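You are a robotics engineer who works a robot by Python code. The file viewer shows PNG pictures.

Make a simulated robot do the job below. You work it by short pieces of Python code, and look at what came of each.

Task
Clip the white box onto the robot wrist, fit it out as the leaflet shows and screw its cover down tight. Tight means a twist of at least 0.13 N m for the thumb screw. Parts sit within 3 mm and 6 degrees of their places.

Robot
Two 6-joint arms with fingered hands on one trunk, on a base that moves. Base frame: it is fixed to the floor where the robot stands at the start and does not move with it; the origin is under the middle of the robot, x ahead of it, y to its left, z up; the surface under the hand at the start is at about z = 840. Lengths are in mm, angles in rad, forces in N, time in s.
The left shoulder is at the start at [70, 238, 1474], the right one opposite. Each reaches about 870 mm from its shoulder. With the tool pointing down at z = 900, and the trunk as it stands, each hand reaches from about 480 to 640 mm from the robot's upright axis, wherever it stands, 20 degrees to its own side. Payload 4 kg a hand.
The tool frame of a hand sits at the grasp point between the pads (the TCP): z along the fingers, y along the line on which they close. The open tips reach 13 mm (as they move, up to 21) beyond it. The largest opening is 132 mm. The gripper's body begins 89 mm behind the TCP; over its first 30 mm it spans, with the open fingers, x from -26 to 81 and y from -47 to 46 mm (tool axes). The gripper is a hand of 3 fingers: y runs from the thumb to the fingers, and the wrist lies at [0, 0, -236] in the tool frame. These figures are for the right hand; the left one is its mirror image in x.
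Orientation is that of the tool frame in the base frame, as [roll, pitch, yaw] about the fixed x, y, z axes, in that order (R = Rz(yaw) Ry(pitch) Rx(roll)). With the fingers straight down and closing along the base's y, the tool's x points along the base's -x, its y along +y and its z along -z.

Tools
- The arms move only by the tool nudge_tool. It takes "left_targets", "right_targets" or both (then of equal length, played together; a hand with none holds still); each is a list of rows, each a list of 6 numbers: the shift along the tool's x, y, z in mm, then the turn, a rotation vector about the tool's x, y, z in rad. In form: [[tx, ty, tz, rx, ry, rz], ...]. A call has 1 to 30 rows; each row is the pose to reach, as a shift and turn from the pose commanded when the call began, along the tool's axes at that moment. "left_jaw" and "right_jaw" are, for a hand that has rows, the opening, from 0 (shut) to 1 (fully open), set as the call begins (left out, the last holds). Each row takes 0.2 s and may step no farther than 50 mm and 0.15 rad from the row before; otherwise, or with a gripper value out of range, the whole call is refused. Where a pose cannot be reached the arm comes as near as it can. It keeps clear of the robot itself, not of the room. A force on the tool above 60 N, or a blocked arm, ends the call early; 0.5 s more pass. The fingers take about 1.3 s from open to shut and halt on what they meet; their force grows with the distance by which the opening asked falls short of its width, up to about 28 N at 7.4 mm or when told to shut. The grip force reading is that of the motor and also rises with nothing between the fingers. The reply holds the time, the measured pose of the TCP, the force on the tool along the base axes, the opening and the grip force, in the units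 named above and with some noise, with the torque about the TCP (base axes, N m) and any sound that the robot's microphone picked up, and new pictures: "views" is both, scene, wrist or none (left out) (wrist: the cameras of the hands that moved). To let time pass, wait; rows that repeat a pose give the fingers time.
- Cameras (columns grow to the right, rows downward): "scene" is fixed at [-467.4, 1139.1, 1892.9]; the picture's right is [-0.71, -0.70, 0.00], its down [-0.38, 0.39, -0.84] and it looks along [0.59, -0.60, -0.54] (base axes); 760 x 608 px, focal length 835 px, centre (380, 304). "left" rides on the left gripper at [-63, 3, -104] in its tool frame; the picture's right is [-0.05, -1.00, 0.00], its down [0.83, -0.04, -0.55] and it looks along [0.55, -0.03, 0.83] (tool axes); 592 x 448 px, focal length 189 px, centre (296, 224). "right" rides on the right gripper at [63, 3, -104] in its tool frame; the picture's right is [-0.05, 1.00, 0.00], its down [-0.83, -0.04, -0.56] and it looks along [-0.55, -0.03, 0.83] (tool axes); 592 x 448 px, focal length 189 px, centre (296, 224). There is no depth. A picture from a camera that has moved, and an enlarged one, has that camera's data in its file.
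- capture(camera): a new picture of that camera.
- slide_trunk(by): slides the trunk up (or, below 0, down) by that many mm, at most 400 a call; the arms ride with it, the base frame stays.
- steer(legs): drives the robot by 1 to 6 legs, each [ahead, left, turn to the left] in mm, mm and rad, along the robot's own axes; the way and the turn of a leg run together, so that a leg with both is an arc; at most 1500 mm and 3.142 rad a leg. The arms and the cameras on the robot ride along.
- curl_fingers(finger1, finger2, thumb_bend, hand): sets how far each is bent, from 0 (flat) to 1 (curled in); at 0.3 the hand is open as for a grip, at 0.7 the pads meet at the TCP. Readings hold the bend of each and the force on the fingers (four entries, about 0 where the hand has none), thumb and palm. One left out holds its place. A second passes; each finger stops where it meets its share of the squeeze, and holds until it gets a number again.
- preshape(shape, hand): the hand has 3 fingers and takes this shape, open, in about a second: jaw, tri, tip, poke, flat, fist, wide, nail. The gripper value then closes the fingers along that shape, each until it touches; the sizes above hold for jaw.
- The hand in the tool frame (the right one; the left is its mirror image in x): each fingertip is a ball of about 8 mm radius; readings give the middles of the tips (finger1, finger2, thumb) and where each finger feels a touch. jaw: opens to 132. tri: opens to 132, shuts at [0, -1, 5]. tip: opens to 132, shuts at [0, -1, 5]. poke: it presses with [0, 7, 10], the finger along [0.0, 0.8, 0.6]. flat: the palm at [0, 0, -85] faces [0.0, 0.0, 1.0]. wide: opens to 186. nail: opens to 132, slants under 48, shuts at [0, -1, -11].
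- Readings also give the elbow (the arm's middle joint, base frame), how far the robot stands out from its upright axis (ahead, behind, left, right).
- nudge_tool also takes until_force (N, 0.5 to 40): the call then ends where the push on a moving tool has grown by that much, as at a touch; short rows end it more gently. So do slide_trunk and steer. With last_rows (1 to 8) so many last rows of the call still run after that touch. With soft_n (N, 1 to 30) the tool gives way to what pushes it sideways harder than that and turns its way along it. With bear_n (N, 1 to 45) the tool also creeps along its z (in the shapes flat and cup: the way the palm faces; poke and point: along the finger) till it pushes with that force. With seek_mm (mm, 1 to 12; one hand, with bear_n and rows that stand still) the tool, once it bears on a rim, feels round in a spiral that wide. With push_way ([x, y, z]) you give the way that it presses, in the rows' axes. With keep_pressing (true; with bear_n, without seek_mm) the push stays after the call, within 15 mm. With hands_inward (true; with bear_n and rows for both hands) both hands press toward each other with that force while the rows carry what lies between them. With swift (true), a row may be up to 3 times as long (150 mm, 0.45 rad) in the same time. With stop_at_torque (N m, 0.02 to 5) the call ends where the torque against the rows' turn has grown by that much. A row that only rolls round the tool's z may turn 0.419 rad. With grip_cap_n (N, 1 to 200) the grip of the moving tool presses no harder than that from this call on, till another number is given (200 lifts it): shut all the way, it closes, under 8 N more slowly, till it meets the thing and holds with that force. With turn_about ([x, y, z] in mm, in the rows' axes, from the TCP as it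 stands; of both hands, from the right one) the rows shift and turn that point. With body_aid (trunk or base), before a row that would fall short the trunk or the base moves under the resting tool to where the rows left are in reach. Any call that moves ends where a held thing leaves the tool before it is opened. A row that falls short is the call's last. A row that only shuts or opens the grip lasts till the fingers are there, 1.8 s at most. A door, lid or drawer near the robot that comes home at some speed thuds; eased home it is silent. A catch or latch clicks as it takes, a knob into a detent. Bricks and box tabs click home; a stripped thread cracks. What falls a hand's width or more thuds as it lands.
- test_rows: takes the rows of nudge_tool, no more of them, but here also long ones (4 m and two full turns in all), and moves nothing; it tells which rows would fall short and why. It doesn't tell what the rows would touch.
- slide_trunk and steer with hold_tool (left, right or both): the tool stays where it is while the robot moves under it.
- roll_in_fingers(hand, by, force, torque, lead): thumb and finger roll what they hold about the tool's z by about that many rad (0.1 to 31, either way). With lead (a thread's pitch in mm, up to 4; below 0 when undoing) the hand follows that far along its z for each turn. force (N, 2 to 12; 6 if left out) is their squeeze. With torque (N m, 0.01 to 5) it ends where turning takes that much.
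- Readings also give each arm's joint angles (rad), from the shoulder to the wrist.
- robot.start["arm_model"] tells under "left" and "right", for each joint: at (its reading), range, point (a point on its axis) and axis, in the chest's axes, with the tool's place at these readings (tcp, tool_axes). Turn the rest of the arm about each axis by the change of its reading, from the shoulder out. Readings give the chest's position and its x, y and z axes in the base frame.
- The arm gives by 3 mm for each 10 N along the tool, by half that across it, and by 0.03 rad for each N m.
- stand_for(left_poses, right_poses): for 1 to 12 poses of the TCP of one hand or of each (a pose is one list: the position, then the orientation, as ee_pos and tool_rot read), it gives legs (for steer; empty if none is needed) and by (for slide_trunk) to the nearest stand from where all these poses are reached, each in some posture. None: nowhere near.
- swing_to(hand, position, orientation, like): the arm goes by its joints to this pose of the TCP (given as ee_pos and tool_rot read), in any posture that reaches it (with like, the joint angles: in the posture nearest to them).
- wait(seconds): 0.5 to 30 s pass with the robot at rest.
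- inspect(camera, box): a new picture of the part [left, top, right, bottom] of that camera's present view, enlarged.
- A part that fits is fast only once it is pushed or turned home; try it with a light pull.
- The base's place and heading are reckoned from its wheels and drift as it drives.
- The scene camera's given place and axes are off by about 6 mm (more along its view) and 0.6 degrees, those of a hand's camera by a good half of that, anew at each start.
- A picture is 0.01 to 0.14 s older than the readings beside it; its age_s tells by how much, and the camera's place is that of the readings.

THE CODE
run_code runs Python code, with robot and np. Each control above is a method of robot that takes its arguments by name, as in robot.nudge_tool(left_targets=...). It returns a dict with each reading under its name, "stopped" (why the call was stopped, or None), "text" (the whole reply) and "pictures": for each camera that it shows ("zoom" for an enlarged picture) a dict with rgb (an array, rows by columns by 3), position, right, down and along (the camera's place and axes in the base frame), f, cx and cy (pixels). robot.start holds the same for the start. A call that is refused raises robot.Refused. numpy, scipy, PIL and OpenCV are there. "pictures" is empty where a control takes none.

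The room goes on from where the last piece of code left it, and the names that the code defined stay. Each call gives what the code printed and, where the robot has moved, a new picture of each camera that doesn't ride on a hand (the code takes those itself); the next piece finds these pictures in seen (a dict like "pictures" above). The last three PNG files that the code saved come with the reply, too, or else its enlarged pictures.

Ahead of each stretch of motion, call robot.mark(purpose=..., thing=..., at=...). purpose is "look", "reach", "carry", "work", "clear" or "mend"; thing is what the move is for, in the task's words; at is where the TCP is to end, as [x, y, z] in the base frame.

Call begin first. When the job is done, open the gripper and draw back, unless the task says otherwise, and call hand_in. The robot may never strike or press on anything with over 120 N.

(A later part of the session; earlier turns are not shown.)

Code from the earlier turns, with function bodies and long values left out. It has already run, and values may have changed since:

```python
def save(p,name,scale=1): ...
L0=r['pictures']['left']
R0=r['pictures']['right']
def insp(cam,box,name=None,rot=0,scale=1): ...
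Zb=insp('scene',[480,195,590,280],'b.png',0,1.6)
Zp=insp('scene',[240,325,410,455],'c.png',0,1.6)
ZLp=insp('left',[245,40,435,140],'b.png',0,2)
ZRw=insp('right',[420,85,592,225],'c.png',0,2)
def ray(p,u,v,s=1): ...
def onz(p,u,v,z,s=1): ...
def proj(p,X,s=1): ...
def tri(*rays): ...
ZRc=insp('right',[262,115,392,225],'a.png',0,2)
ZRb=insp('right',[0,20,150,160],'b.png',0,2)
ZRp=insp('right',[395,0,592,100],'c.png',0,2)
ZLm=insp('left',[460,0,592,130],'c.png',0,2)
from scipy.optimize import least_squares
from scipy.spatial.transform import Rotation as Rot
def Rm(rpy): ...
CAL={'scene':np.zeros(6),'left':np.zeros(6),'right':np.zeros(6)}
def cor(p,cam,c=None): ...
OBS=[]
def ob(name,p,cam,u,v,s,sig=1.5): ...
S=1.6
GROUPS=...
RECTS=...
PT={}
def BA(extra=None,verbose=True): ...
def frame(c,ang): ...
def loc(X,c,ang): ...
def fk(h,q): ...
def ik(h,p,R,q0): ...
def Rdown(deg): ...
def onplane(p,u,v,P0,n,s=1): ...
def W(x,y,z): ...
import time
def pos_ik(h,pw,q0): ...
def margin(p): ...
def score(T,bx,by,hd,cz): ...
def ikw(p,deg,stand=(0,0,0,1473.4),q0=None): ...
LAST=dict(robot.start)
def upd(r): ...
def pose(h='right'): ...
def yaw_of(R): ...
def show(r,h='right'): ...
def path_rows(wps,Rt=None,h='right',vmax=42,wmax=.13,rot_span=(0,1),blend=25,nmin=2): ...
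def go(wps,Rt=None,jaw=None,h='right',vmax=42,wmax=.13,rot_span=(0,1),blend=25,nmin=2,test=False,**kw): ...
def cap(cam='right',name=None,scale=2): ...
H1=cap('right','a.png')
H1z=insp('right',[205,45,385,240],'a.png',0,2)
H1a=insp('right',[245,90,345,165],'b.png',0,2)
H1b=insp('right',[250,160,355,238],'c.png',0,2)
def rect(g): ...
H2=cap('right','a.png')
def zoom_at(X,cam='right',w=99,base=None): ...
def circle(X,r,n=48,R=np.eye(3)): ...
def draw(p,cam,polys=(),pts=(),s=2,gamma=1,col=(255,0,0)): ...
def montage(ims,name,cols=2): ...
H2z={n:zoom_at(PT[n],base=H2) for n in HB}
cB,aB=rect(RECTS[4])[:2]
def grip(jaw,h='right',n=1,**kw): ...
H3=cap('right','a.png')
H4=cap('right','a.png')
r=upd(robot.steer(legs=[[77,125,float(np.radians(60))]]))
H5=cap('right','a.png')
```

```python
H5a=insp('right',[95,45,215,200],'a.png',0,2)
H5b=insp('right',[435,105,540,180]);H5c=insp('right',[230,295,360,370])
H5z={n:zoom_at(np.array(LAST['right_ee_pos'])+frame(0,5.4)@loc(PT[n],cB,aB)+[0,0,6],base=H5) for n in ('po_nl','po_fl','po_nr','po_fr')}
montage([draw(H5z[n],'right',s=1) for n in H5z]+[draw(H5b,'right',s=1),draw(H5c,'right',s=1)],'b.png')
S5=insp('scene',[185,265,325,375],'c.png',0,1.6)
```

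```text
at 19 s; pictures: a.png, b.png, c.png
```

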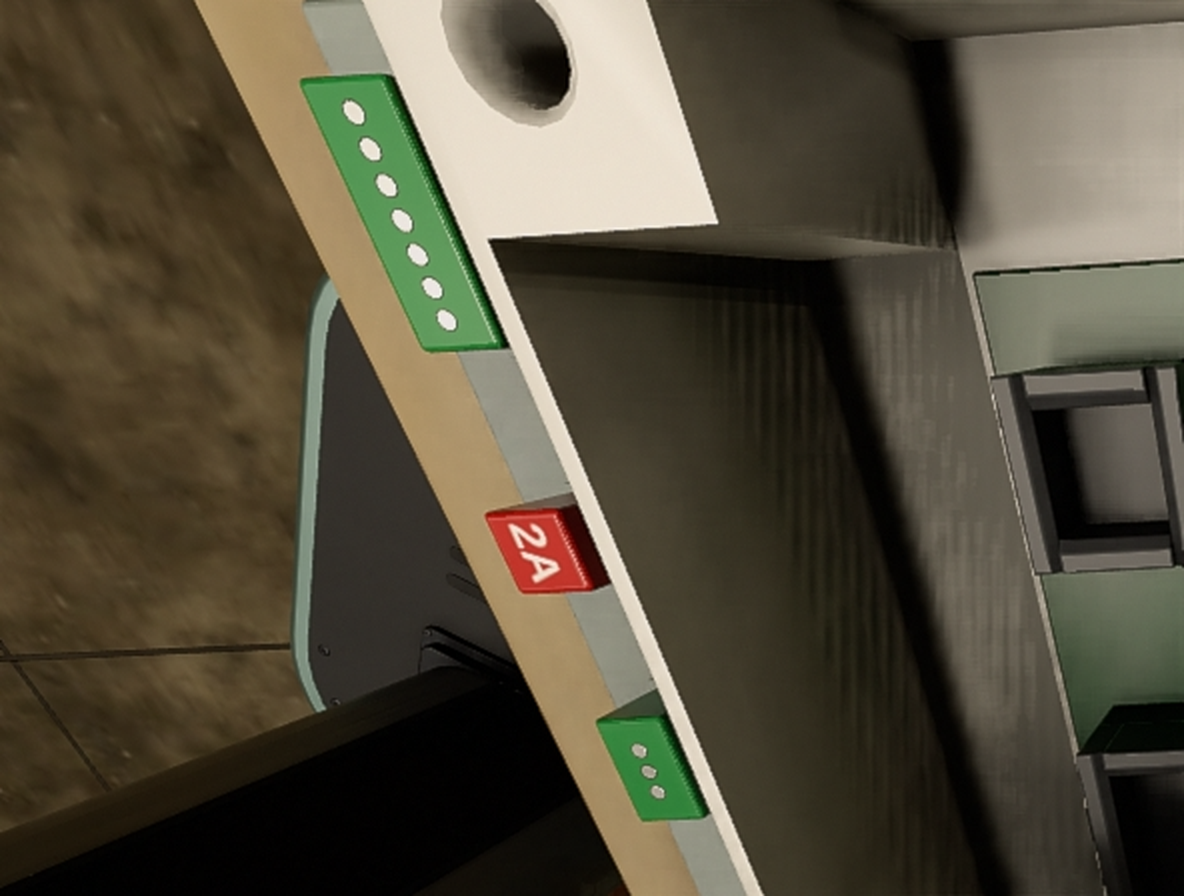

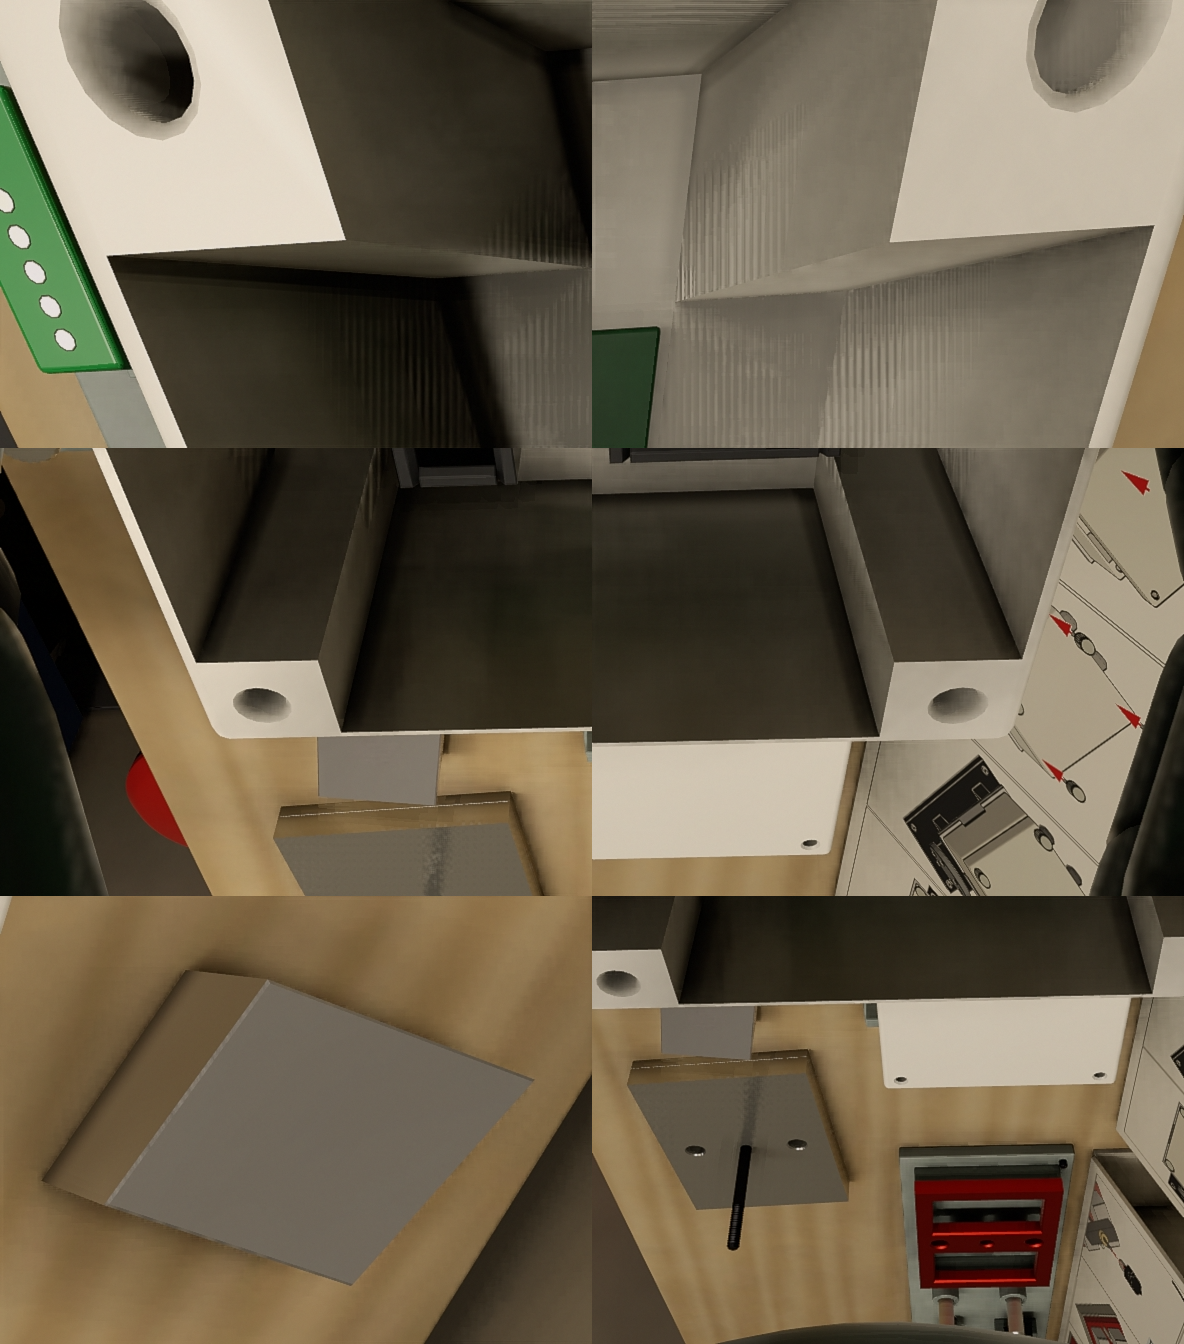

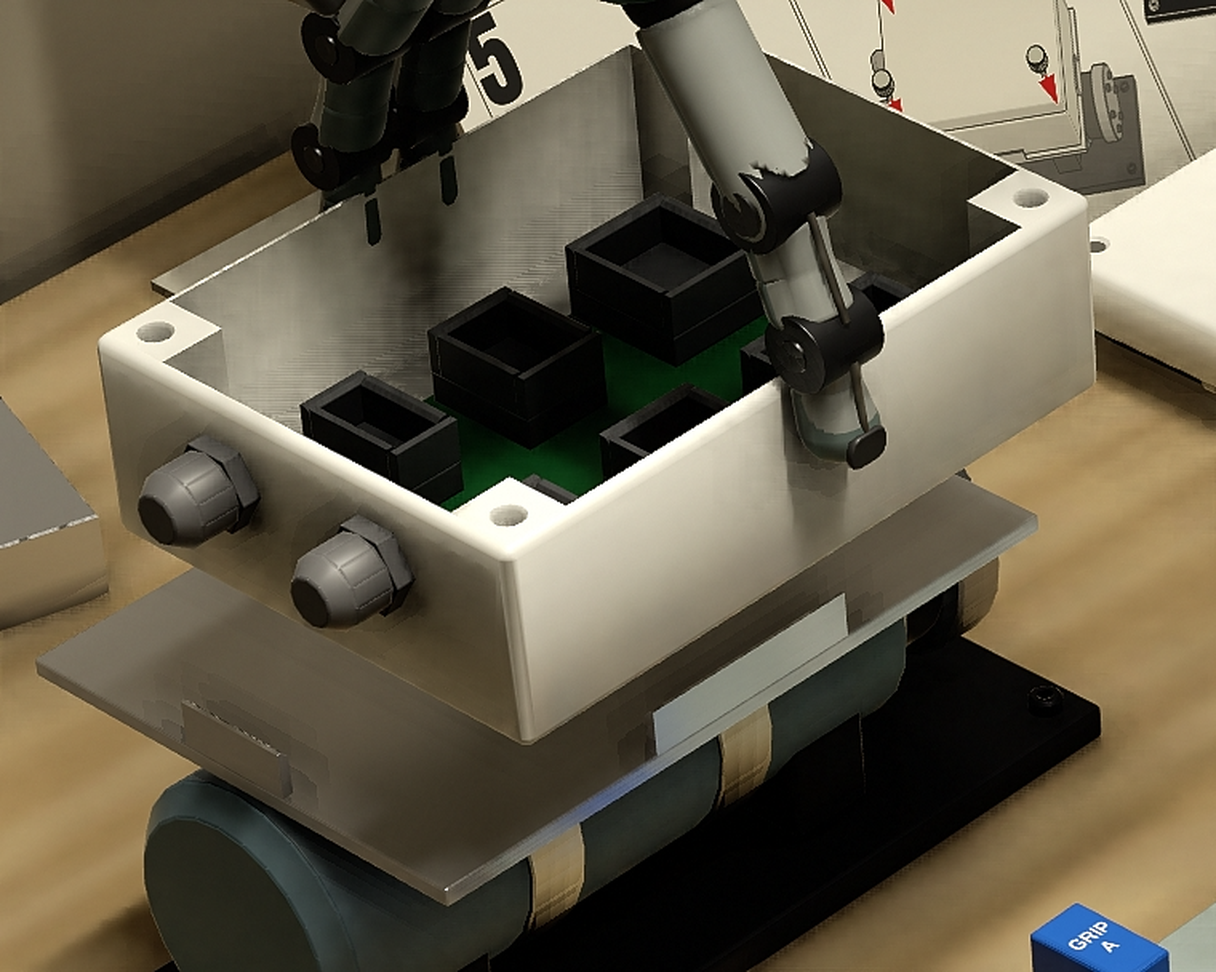

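```python
S5k=insp('scene',[150,298,210,345],'a.png',0,1.6)
```

```text
at 19 s; pictures: a.png
```

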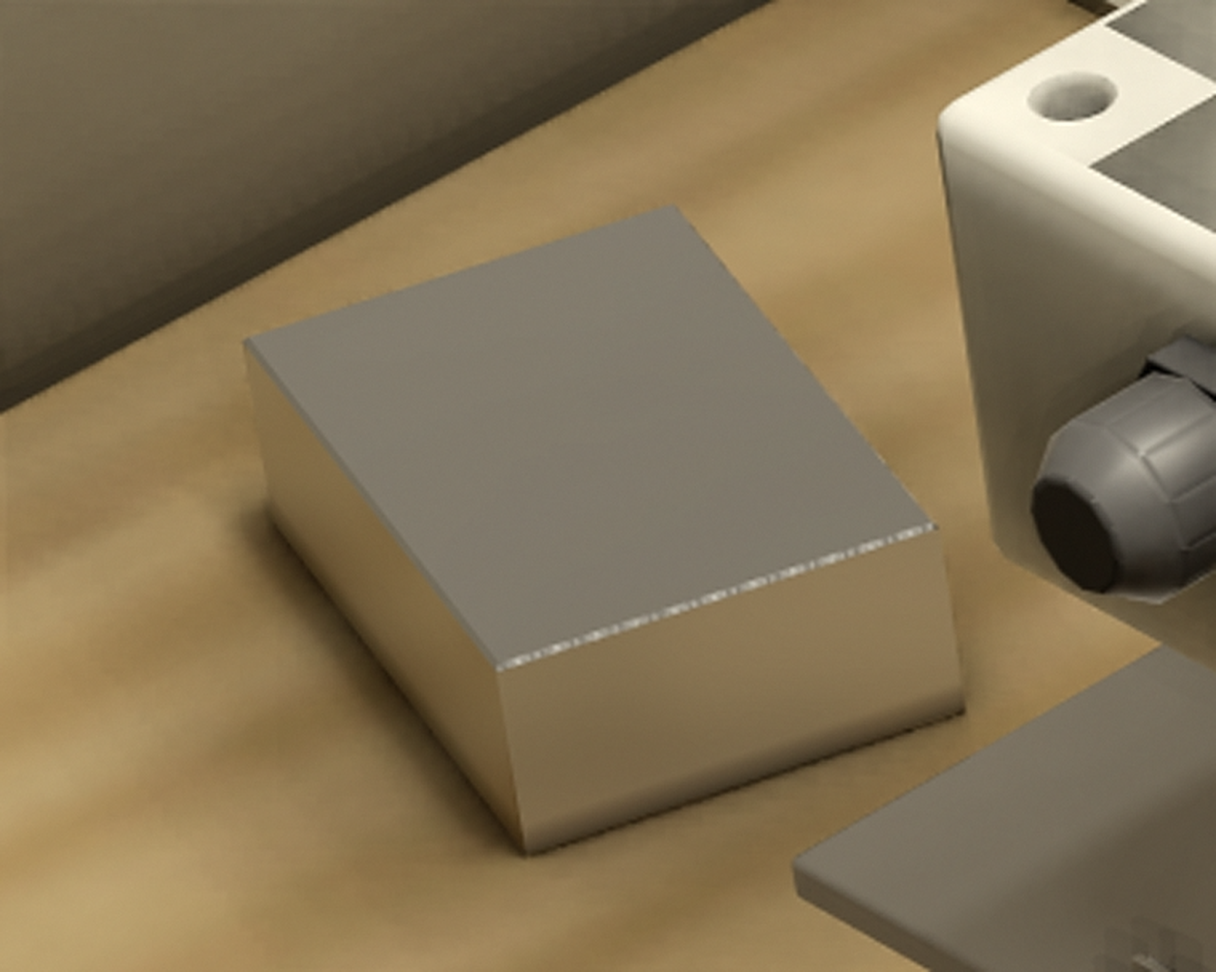

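```python
from scipy.sparse import lil_matrix
for p in (L0,R0,ZLp,ZRw,ZRc,ZRb,ZRp,ZLm,H1,H1z,H1a,H1b,H2,H3,H4,*H2z.values()): p['ep0']=True
ODO=np.zeros(3); VIEW={}
def vkey(p,cam): return (cam,)+tuple(np.round(p['position'],1))+tuple(np.round(p['along'],4))
def cor(p,cam,c=None,odo=None,vw=None):
    c=CAL[cam] if c is None else c
    if vw is None: vw=VIEW.get(vkey(p,cam))
    if vw is not None: c=c+vw
    B=np.stack([p['right'],p['down'],p['along']],1)
    U,_,Vt=np.linalg.svd(B);B=U@Vt
    B2=B@Rot.from_rotvec(c[3:]).as_matrix();pos=np.array(p['position'])+B@c[:3]
    if cam=='scene' or p.get('ep0'):
        o=ODO if odo is None else odo;T=frame(0,np.degrees(o[2]));pos=T@pos+[o[0],o[1],0];B2=T@B2
    q=dict(p);q['position']=pos;q['right'],q['down'],q['along']=B2.T
    return q
RIGID=[] # (names, local coordinates, sigma, level?)
def fitrigid(Lc,P,level=False):
    Lc=np.asarray(Lc,float);P=np.asarray(P,float);a=Lc-Lc.mean(0);b=P-P.mean(0)
    if level:
        R=frame(0,np.degrees(np.arctan2((a[:,0]*b[:,1]-a[:,1]*b[:,0]).sum(),(a[:,:2]*b[:,:2]).sum())))
    else:
        U,_,Vt=np.linalg.svd(b.T@a);R=U@np.diag([1,1,np.linalg.det(U@Vt)])@Vt
    return P.mean(0)-R@Lc.mean(0),R
EXTRA=[]
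def BA(verbose=True):
    global ODO
    names=sorted({o[0] for o in OBS}); idx={n:i for i,n in enumerate(names)}
    pics={id(o[1]):(o[1],o[2]) for o in OBS}
    vks=sorted({vkey(p,c) for p,c in pics.values() if c!='scene'});vi={k:i for i,k in enumerate(vks)}
    pv={i:(vi[vkey(p,c)] if c!='scene' else None) for i,(p,c) in pics.items()}
    x0=[CAL['scene'],CAL['left'],CAL['right'],ODO]+[VIEW.get(k,np.zeros(6)) for k in vks];n0=21+6*len(vks)
    for n in names:
        if n in PT: x0.append(PT[n]); continue
        os_=[o for o in OBS if o[0]==n]
        rs=[ray(cor(o[1],o[2]),o[3],o[4],o[5]) for o in os_]
        x0.append(tri(*rs)[0] if len(rs)>1 else onz(cor(os_[0][1],os_[0][2]),os_[0][3],os_[0][4],900,os_[0][5]))
    x0=np.concatenate(x0)
    pl=list(pics);pi=np.array([pl.index(id(o[1])) for o in OBS]);oi=np.array([idx[o[0]] for o in OBS])
    uv=np.array([[o[3]/o[5]-o[1]['cx'],o[4]/o[5]-o[1]['cy']] for o in OBS]);ff=np.array([o[1]['f'] for o in OBS]);sg0=np.array([o[6]/o[5] for o in OBS])
    cache={}
    def res(x):
        C={'scene':x[:6],'left':x[6:12],'right':x[12:18]};od=x[18:21];V=x[21:n0].reshape(-1,6);P=x[n0:].reshape(-1,3)
        pos=[];B=[]
        for i in pl:
            p,cam=pics[i];vw=V[pv[i]] if pv[i] is not None else np.zeros(6)
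            key=(pv[i],(C[cam]+vw).tobytes(),od.tobytes())
            if key not in cache:
                q=cor(p,cam,C[cam],od,vw);cache[key]=(q['position'],np.stack([q['right'],q['down'],q['along']]))
            pos.append(cache[key][0]);B.append(cache[key][1])
        X=np.einsum('nij,nj->ni',np.array(B)[pi],P[oi]-np.array(pos)[pi])
        sg=np.hypot(sg0,0.15*ff/np.linalg.norm(X,axis=1))
        r=list(((ff[:,None]*X[:,:2]/X[:,2:]-uv)/sg[:,None]).ravel())
        r+=list(C['scene']/[5,5,9,.008,.008,.008])
        for k in('left','right'): r+=list(C[k]/[2.5,2.5,3.5,.005,.005,.005])
        r+=list(od/[10,10,.02]);r+=list((V/[.35,.35,.35,.002,.002,.002]).ravel())
        for g in GROUPS:
            z=P[[idx[n] for n in g],2]; r+=list((z-z.mean())/0.2)
        for g in RECTS:
            a,b,c,d=[P[idx[n]] for n in g]; r+=list((a+c-b-d)[:2]/0.3); r.append((np.linalg.norm(a-c)-np.linalg.norm(b-d))/0.3)
        for g,Lc,s_,lev in RIGID:
            Q=P[[idx[n] for n in g]];t,R=fitrigid(Lc,Q,lev);r+=list(((np.asarray(Lc)@R.T+t-Q)/s_).ravel())
        D={n:P[i] for n,i in idx.items()}
        for e in EXTRA: r+=list(e(D,C))
        return np.array(r)
    s=least_squares(res,x0,x_scale=np.r_[[1,1,1,.002,.002,.002]*3,[1,1,.002],[1,1,1,.002,.002,.002]*len(vks),np.ones(len(x0)-n0)],loss='soft_l1',f_scale=2,max_nfev=12)
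    x=s.x
    CAL['scene'],CAL['left'],CAL['right']=x[:6],x[6:12],x[12:18];ODO=x[18:21]
    for k,i in vi.items(): VIEW[k]=x[21+6*i:27+6*i]
    for n,i in idx.items(): PT[n]=x[n0+3*i:n0+3+3*i].copy()
    if verbose:
        sd=np.sqrt(np.diag(np.linalg.pinv(s.jac.T@s.jac)))
        for j,k in enumerate(CAL): print(k,CAL[k][:3],np.degrees(CAL[k][3:]),'sd',sd[6*j:6*j+3],np.degrees(sd[6*j+3:6*j+6]))
        print('odo',ODO[:2],np.degrees(ODO[2]))
        for i,o in enumerate(OBS):
            if np.abs(s.fun[2*i:2*i+2]).max()>2.5: print('res',o[0],o[2],s.fun[2*i:2*i+2])
        print('cost',s.cost,len(s.fun)-len(x))
HL={'nl':(-1,1),'fl':(1,1),'nr':(-1,-1),'fr':(1,-1)}
def holeL(c): return [55*HL[c][0],80*HL[c][1],0]
def postL(c): return [45*HL[c][0],70*HL[c][1],0]
RIGID.append((['bh_'+c for c in HL]+['po_'+c for c in HL],[holeL(c) for c in HL]+[postL(c) for c in HL],.15,True))
RIGID.append((['ch_'+c for c in HL],[holeL(c) for c in HL],.15,True))
for n,a,b,c in [('gb1',(353,112),(143,580),(351,688)),('gb7',(447,320),(237,576),(433,628)),('gs1',(639,751),(497,566),(648,471)),('gs3',(657,793),(529,565),(674,453))]:
    ob(n,H5a,'right',*a,2);ob(n,ZLp,'left',*b,2);ob(n,Zp,'scene',*c,S)
GROUPS+=[['gb1','gb7'],['gs1','gs3']]
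for n,a,b in [('qA',(268,85),(498,667)),('qB',(534,184),(243,342)),('qC',(353,389),(675,204)),('qD',(108,308),(938,525)),('qa',(187,74),(527,856)),('qd',(42,283),(965,712))]:
    ob(n,H5b,'right',*a,1);ob(n,S5k,'scene',*b,S,4)
GROUPS+=[['qA','qB','qC','qD']];GROUPS[9]+=['qa','qd']
for n,a in [('ch_nr',(309,183)),('ch_fr',(507,179)),('d_nl',(35,188)),('d_fl',(224,178)),('d_nr',(104,313)),('d_fr',(256,305))]: ob(n,H5c,'right',*a,1,1)
for c,a in [('nl',(345,239)),('fl',(299,242)),('nr',(318,212)),('fr',(302,213))]: ob('p5_'+c,H5z['po_'+c],'right',*a,1,1)
for n,a in [('h5_fl',(154,332)),('h5_nl',(508,515)),('h5_nr',(1031,197)),('p5_fl',(222,327)),('p5_nl',(510,477)),('p5_nr',(968,201))]: ob(n,S5,'scene',*a,S)
g5=['p5_'+c for c in HL]+['h5_fl','h5_nl','h5_nr'];L5=[postL(c) for c in HL]+[holeL(c) for c in('fl','nl','nr')]
P5,R5=pose()
for n,l in zip(g5,L5): PT[n]=P5+frame(0,5.4)@np.array(l)+[0,0,6]
RIGID.append((g5,L5,.15,False))
EXTRA.append(lambda D,C:[(((np.mean([D['p5_'+c] for c in HL],0)-P5)@R5)[1]+.9)/.8,(D['t_k'][2]-840)/4])
t0=time.time();BA();print(time.time()-t0)
t,R=fitrigid(L5,[PT[n] for n in g5]);print('box',t,np.degrees(Rot.from_matrix(R).as_euler('xyz')),'in tool',(t-P5)@R5)
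for g in RECTS: print(g[0],rect(g))
print(PT['t_k'])
```

```text
scene [ 2.65  2.66 -9.15] [-0.21  0.7   0.28] sd [3.43 2.47 2.19] [0.06 0.1  0.09]
left [-2.8   1.06 -2.45] [ 0.28 -0.28  0.08] sd [1.16 1.72 2.08] [0.2  0.15 0.15]
right [ 1.23 -0.83  2.72] [-0.42 -0.05 -0.09] sd [0.82 1.24 1.72] [0.08 0.1  0.13]
odo [-0.22 -1.59] 0.07241076916883397
res kblack_nl scene [ 2.72 -0.06]
res d_fl right [-9.03 -1.38]
cost 66.51811917966045 235
3.0155909061431885
box [ 630.97  335.21 1032.99] [-0.13 -0.39  5.28] in tool [ 1.38  1.51 -4.68]
ch_nr (array([701.77,   5.61, 873.71]), np.float64(4.717845344445625), np.float64(160.04238674895248), np.float64(110.00494973900624))
w_nr (array([662.17, 337.14, 931.61]), np.float64(4.823726271884314), np.float64(185.46667574017724), np.float64(136.55440814226964))
bh_nr (array([ 555.23, -495.  ,  889.31]), np.float64(3.7780511659433076), np.float64(160.04208922473708), np.float64(110.05194107066664))
d_nr (array([ 558.16, -205.32,  852.43]), np.float64(9.300720854087428), np.float64(169.78633116017087), np.float64(109.90697766800187))
po_nr (array([ 555.26, -495.05,  889.28]), np.float64(3.7824935756836395), np.float64(140.01651480364455), np.float64(90.02516025621902))
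[526.18  -2.7  838.3 ]
at 19 s; pictures: none, as the robot has not moved
```

```python
OBS[:]=[o for o in OBS if not(o[0]=='d_fl' and o[1] is H5c)]
BA(False)
t,R=fitrigid(L5,[PT[n] for n in g5]);cW,aW=rect(RECTS[1])[:2]
boxT=(t-P5)@R5;boxR=R5.T@R
Rt=frame(0,aW)@boxR.T
print(np.degrees(Rot.from_matrix(Rt@Rdown(aW-90).T).as_rotvec()),boxT,cW,aW)
pt=np.r_[cW[:2],cW[2]+51+13.5]-Rt@boxT
r=go([pt+[0,0,12],pt],Rt,vmax=18,blend=12)
H6=cap('right')
S6=insp('scene',[185,275,325,385],'a.png',0,1.6)
P6,R6=pose();print('box now',P6+R6@boxT)
```

```text
[0.23 0.34 0.2 ] [ 1.07 -0.58 -5.05] [659.59 336.84 932.49] 4.817407891810446
t 20.5 stop: None | pos [658.8 338.3 993.2] yaw -85.12 z-axis [-0.001, -0.0, -1.0] F [-1.0, 0.5, -2.8] M [0.0, -0.01, 0.01] w 126.4 gf 28.4
    right_finger forces: [15.5, 15.2, 0.1, 0.0, 30.4, 0.1]
    right_fingertips: [[11.5, 69.3, 6.3], [-12.5, 68.6, 6.1], [0.1, -72.5, 4.8]]
    right_touch: [[12.2, 63.6, -4.7], [-12.3, 64.2, -4.9], [0.6, -66.1, -7.8]]
    right_joint angles: [0.304, 0.564, 0.0, 1.265, 0.536, -1.611, 0.81]
    right joints allow a turn about the tool's z of: [2.094, -3.665]
box now [658.14 339.31 998.25]
at 20 s; pictures: scene, a.png
```

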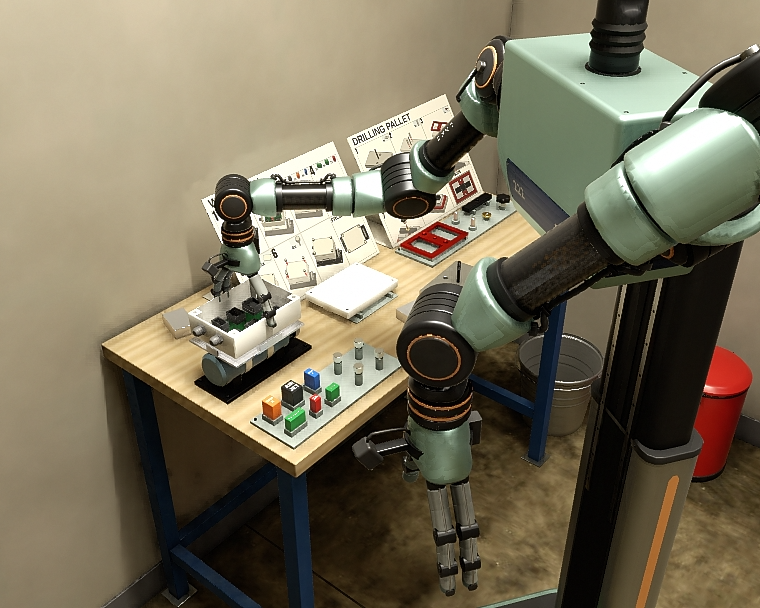

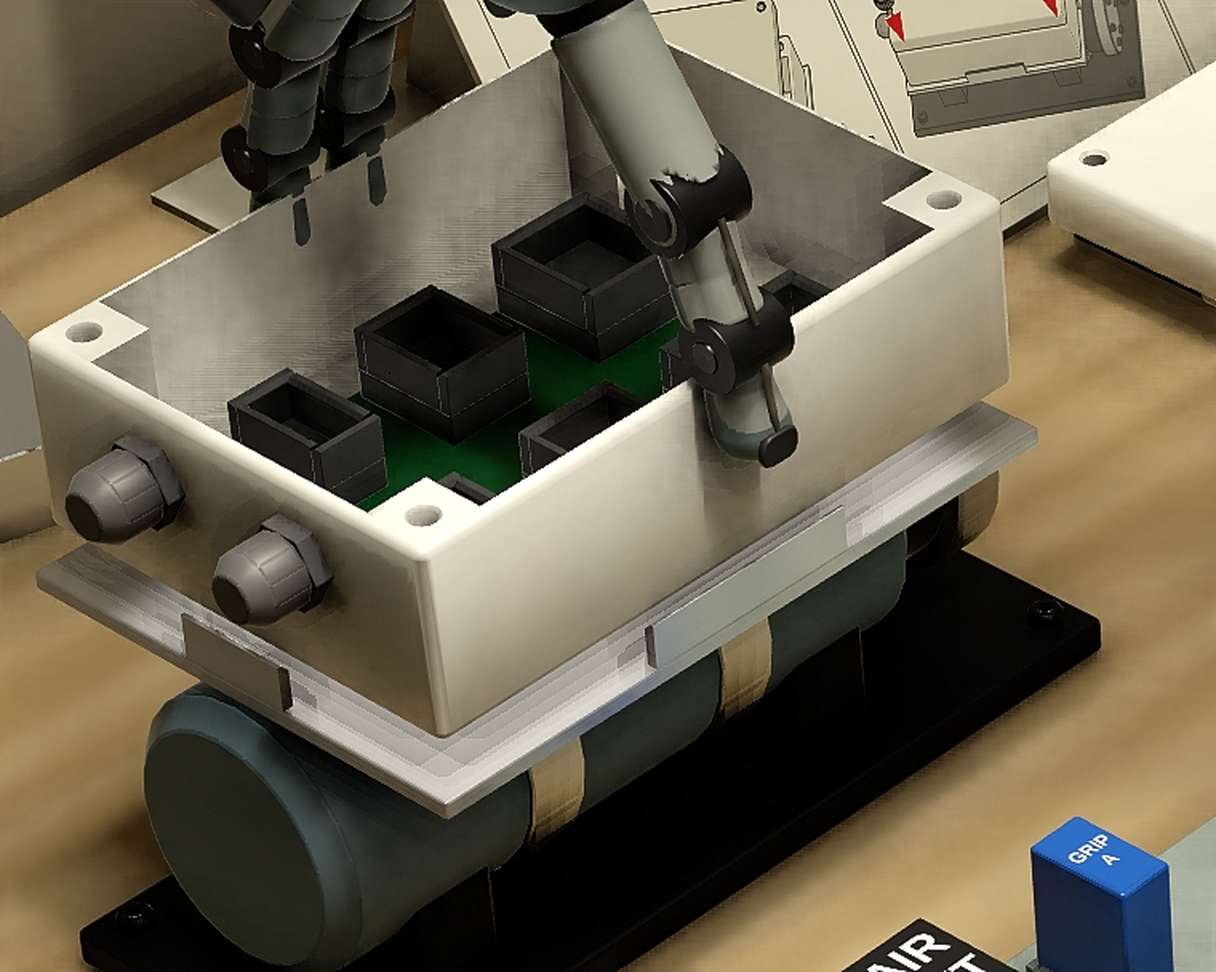

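```python
BA()
t,R=fitrigid(L5,[PT[n] for n in g5]);cW,aW=rect(RECTS[1])[:2]
boxT=(t-P5)@R5;boxR=R5.T@R;print(boxT,cW,aW)
bn=P6+R6@boxT;print('by hand',loc(bn,cW,aW))
q=cor(S6,'scene')
Q=[onz(q,*uv,bn[2],S) for uv in [(85,332),(421,515),(943,199),(149,327),(426,477),(883,204)]]
t,R=fitrigid([holeL('fl'),holeL('nl'),holeL('nr'),postL('fl'),postL('nl'),postL('nr')],Q,True);print('by scene',loc(t,cW,aW),yaw_of(R))
print([loc(onz(q,*uv,cW[2],S),cW,aW) for uv in [(36,575),(448,807),(1038,430)]])
```

```text
scene [ 3.08  2.26 -6.58] [-0.19  0.73  0.31] sd [3.33 2.38 2.11] [0.06 0.1  0.08]
left [-1.2   0.98 -2.1 ] [ 0.26 -0.26  0.16] sd [1.09 1.7  2.03] [0.2  0.14 0.15]
right [-0.45 -0.46  1.73] [-0.44 -0.07 -0.02] sd [0.63 1.22 1.67] [0.08 0.1  0.12]
odo [-2.25  0.04] 0.07334909573278413
res kblack_nl scene [ 2.66 -0.18]
cost 39.8303618328697 233
[ 1.07 -0.58 -5.05] [659.59 336.84 932.49] 4.817407891810446
by hand [-1.24  2.59 65.75]
by scene [-1.63  0.95 65.75] 4.777967446667045
[array([67.28, 93.26,  0.  ]), array([-68.97,  93.28,  -0.  ]), array([-68.74, -92.85,   0.  ])]
at 20 s; pictures: none, as the robot has not moved
```

```python
p,R=pose()
d=frame(0,aW)@np.array([1.1,-1.2,0])
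r=go([p+d+[0,0,-3],p+d+[0,0,-18]],None,vmax=3,blend=2,until_force=8)
S7=insp('scene',[185,275,325,385],'a.png',0,1.6)
```

```text
t 22.5 stop: stopped in row 8 (right hand): the force on the tool changed by as much as was asked; the commanded pose now lies on the row's line, as far along as the tool got | pos [661.3 337.6 981.2] yaw -85.17 z-axis [-0.009, 0.004, -1.0] F [-0.6, 0.8, -2.8] M [0.03, 0.02, -0.01] w 126.4 gf 27.9
    right_finger forces: [15.6, 15.3, 0.1, 0.1, 30.6, 0.0]
    right_fingertips: [[11.5, 69.3, 6.3], [-12.5, 68.6, 6.1], [0.1, -72.5, 4.8]]
    right_touch: [[11.6, 64.3, -3.7], [-11.7, 63.7, -5.2], [0.0, -66.3, -6.1]]
    right_joint angles: [0.309, 0.559, 0.0, 1.227, 0.538, -1.585, 0.792]
    right joints allow a turn about the tool's z of: [2.094, -3.665]
    stopped in row 8 (right hand): the force on the tool changed by as much as was asked; the commanded pose now lies on the row's line, as far along as the tool got
at 23 s; pictures: scene, a.png
```

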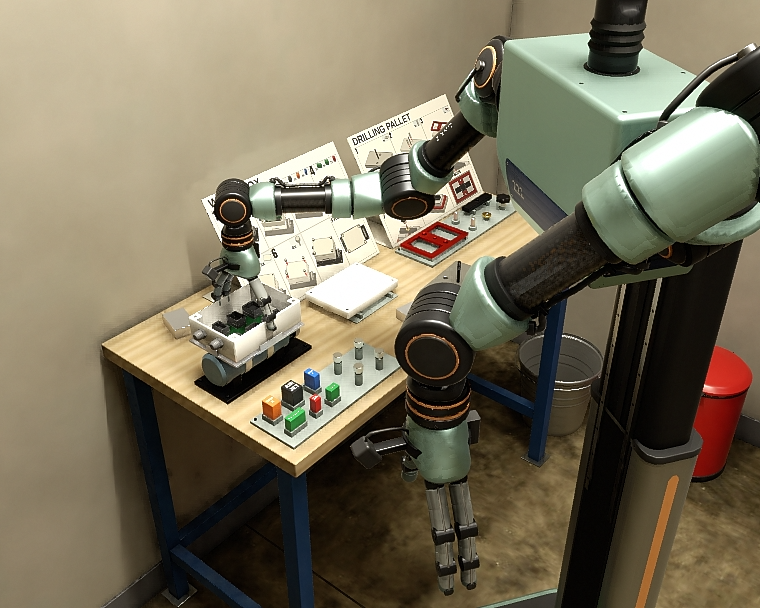

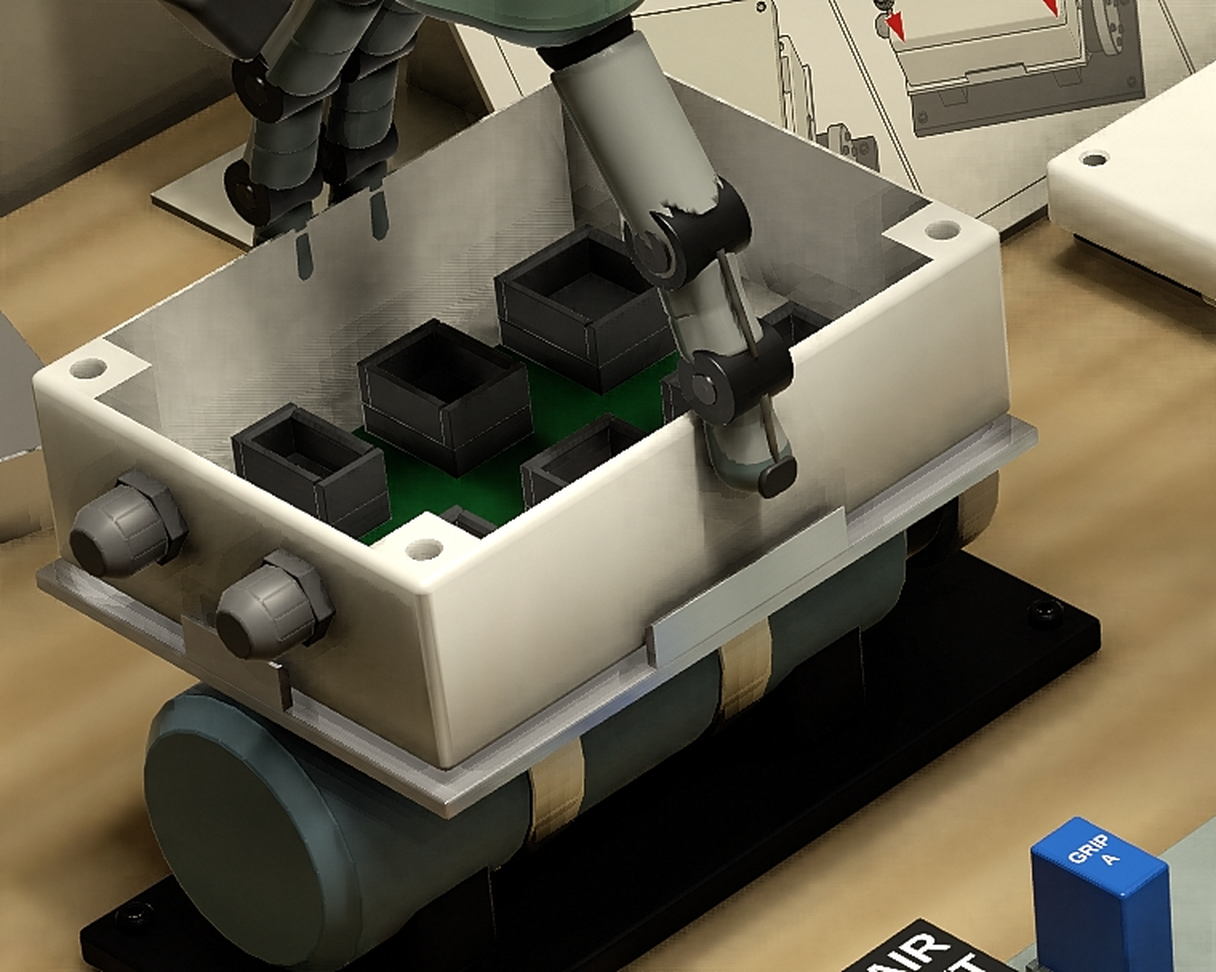

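```python
robot.mark(purpose='work',thing='white box',at=[661,337,978])
r=upd(robot.nudge_tool(right_targets=[[0.]*6]*6,bear_n=22));show(r)
S7=insp('scene',[185,275,325,385],'a.png',0,1.6)
```

```text
t 23.9 stop: None | pos [660.9 336.9 977.5] yaw -85.06 z-axis [-0.005, 0.01, -1.0] F [0.6, -2.6, 19.4] M [0.02, 0.22, -0.08] w 125.9 gf 28.4
    right_mean force: [0.87, -1.07, 10.99]
    right_finger forces: [14.8, 15.2, 0.0, 0.1, 30.6, 0.1]
    right_fingertips: [[11.8, 69.7, 5.3], [-12.5, 68.6, 6.1], [0.3, -71.0, 4.3]]
    right_touch: [[11.8, 65.3, -3.9], [-12.0, 64.5, -6.4], [0.0, -65.3, -7.1]]
    right_joint angles: [0.321, 0.55, 0.0, 1.19, 0.531, -1.557, 0.775]
    right joints allow a turn about the tool's z of: [2.094, -3.665]
    heard: snap
at 24 s; pictures: scene, a.png
```

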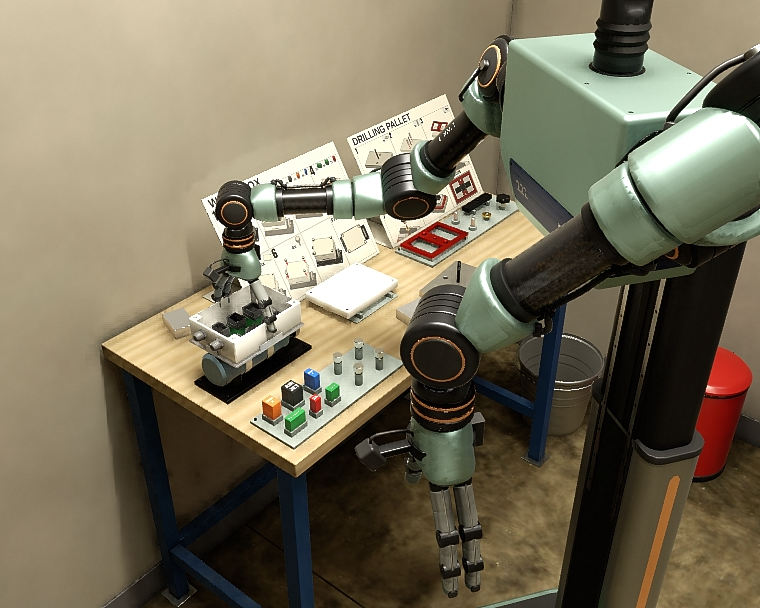

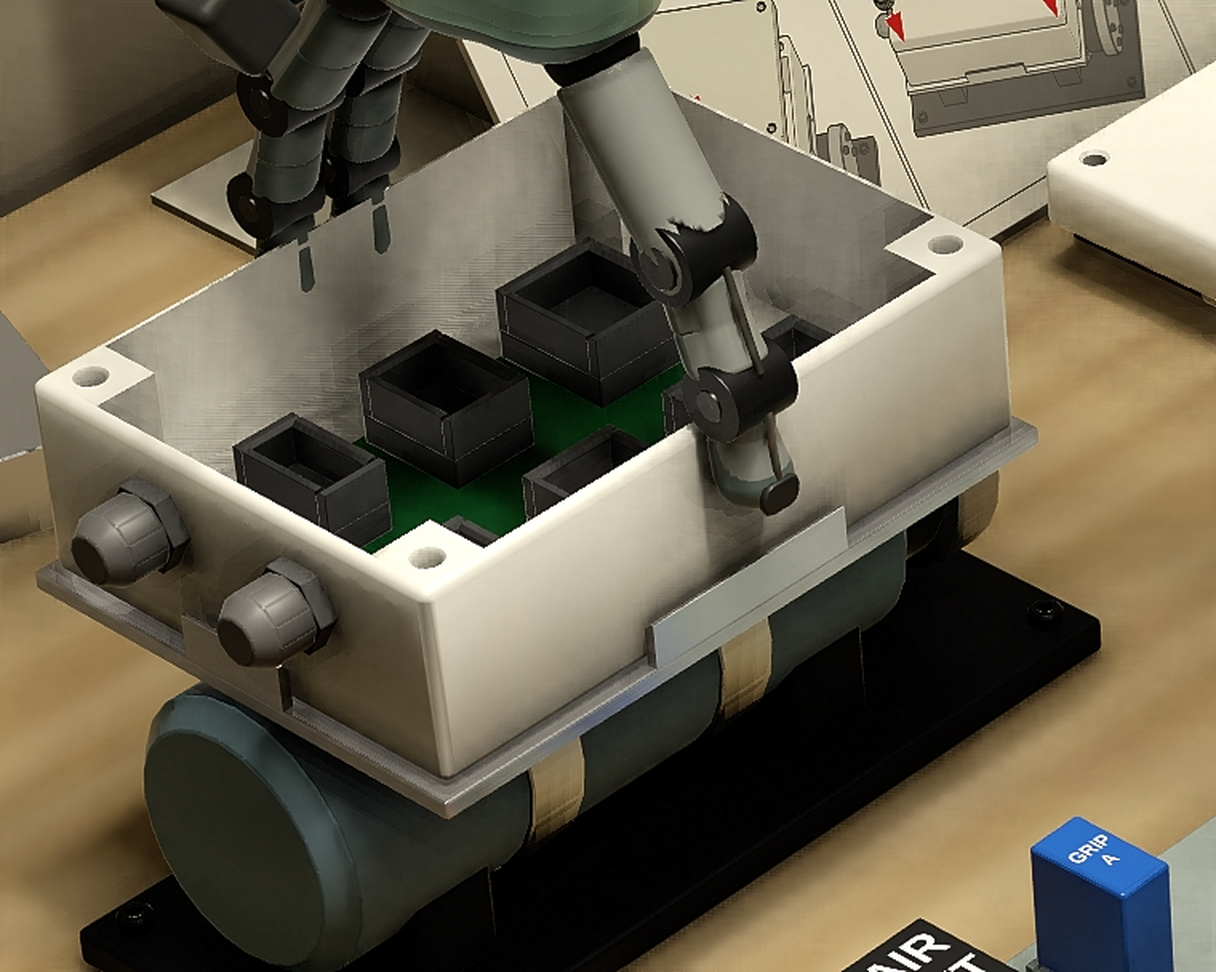

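```python
robot.mark(purpose='clear',thing='white box',at=[655,337,1030])
rows=[[0,0,-z,0,0,0] for z in (5,6,7,14,30,46,56,58)]
r=upd(robot.nudge_tool(right_targets=rows,right_jaw=0.85));show(r)
H8=cap('right','a.png')
S8=insp('scene',[185,275,325,385],'b.png',0,1.6)
```

```text
t 25.8 stop: None | pos [ 660.7  335.7 1024.5] yaw -85.06 z-axis [-0.004, 0.009, -1.0] F [0.6, 0.4, -0.4] M [0.02, 0.01, 0.03] w 159.0 gf 0.2
    right_finger forces: [0.0, 0.0, 0.1, 0.0, 0.0, 0.0]
    right_fingertips: [[13.0, 87.2, -3.5], [-11.9, 86.4, -2.6], [-0.8, -88.0, -3.7]]
    right_joint angles: [0.302, 0.613, 0.0, 1.344, 0.595, -1.682, 0.841]
    right joints allow a turn about the tool's z of: [2.094, -3.84]
at 26 s; pictures: scene, a.png, b.png
```

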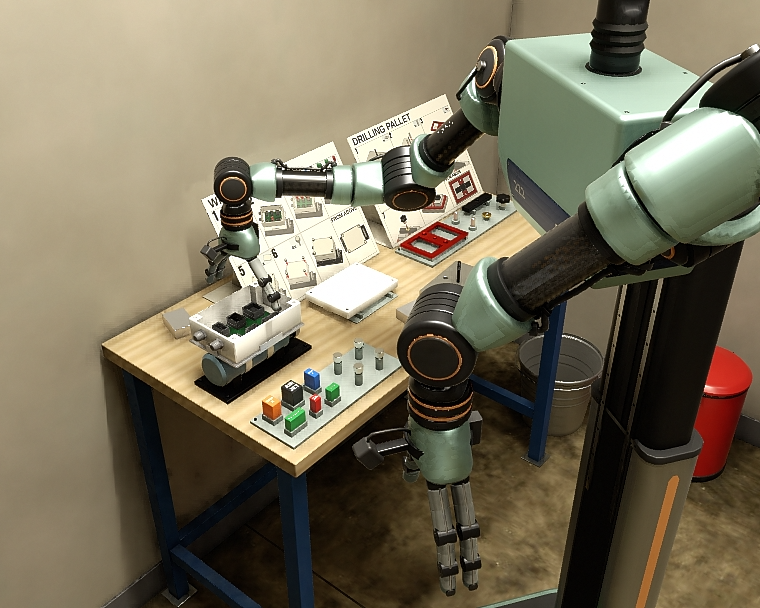

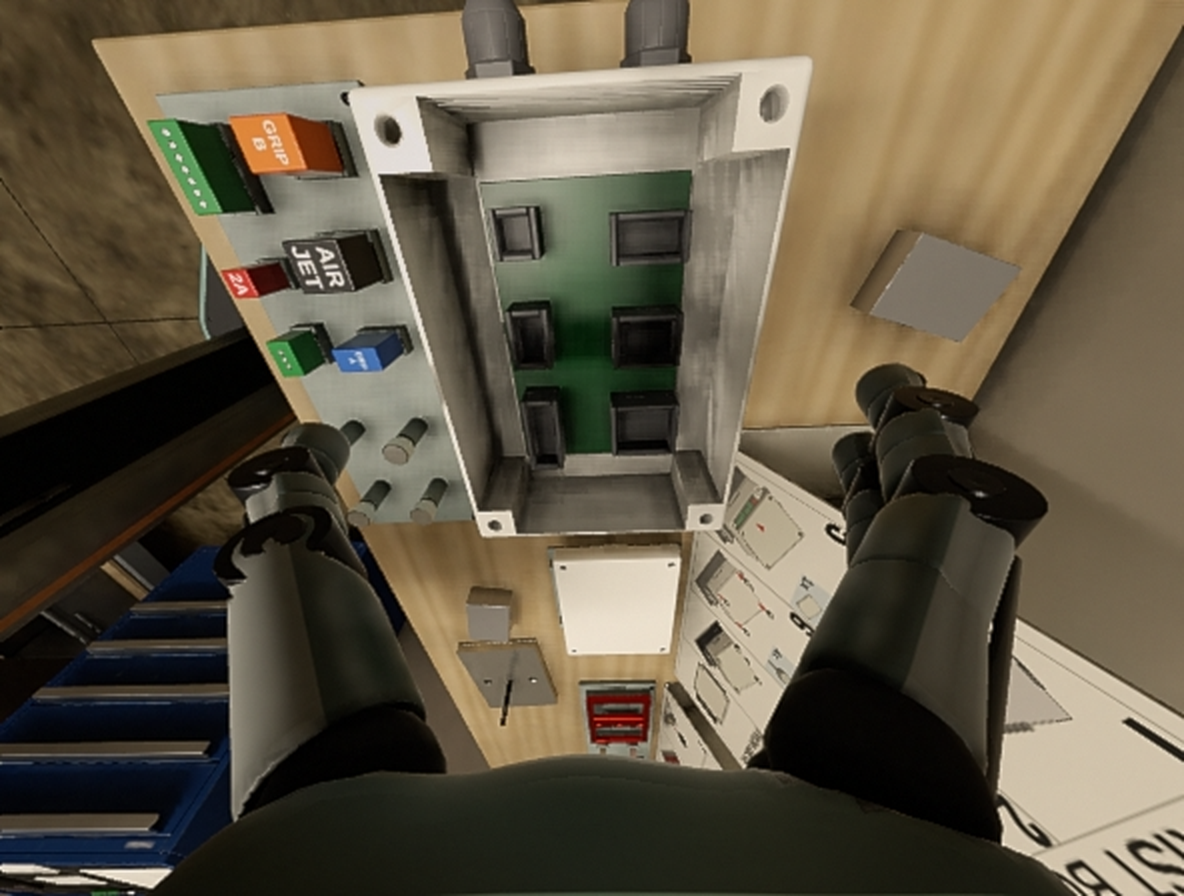

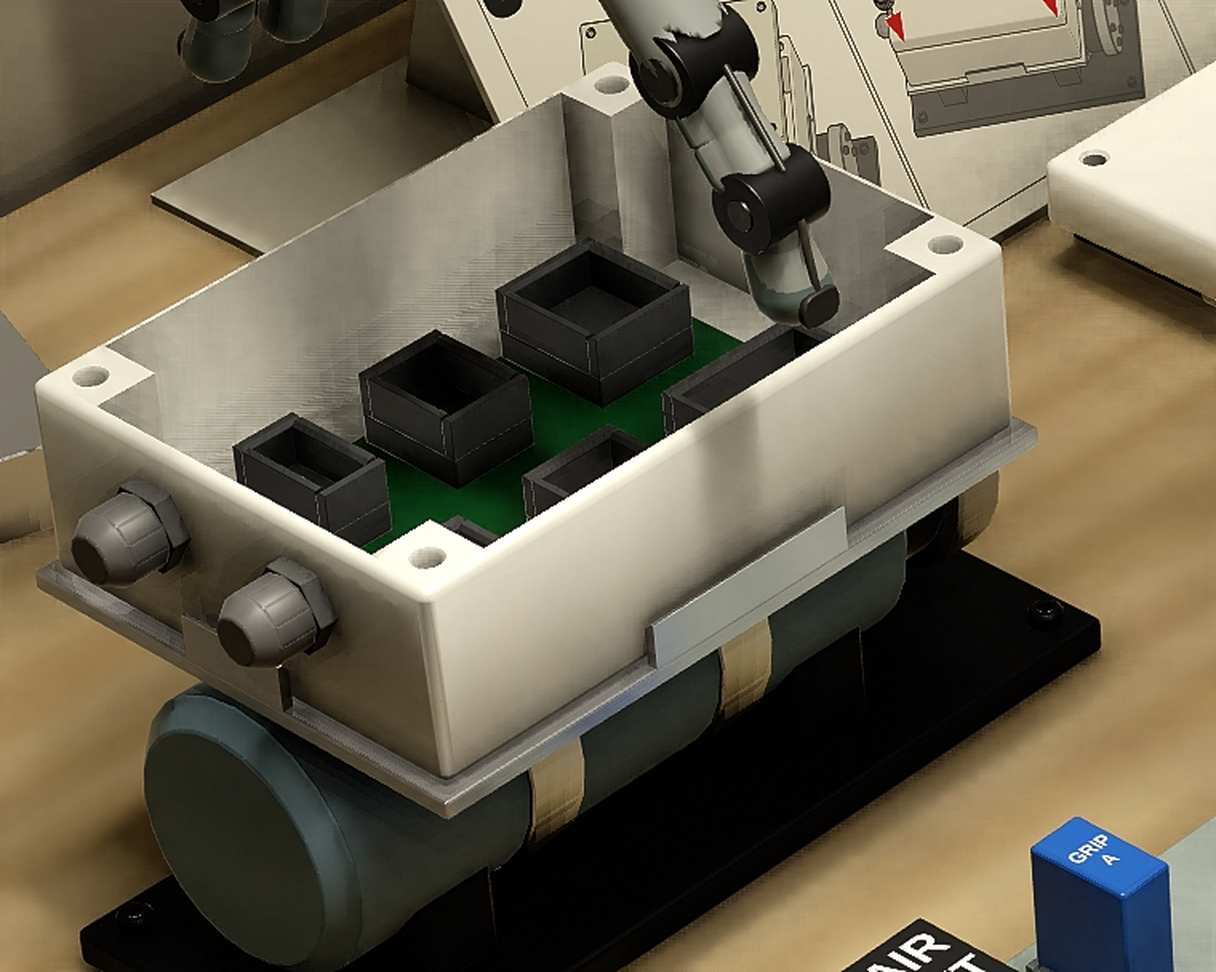

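```python
def Wb(x,y,z=0): return cBx+frame(0,aBx)@np.array([x,y,z],float)
cBx=np.r_[cW[:2],cW[2]+50.5];aBx=aW
H8z={c:zoom_at(Wb(*postL(c)),base=H8) for c in HL}
montage([draw(H8z[c],'right',[circle(Wb(*holeL(c)),4)],[Wb(*postL(c))],s=1) for c in HL],'a.png')
H8p=insp('right',[65,45,215,195],'b.png',0,2)
H8s=insp('right',[150,195,249,270],'c.png',0,2)
```

```text
at 26 s; pictures: a.png, b.png, c.png
```

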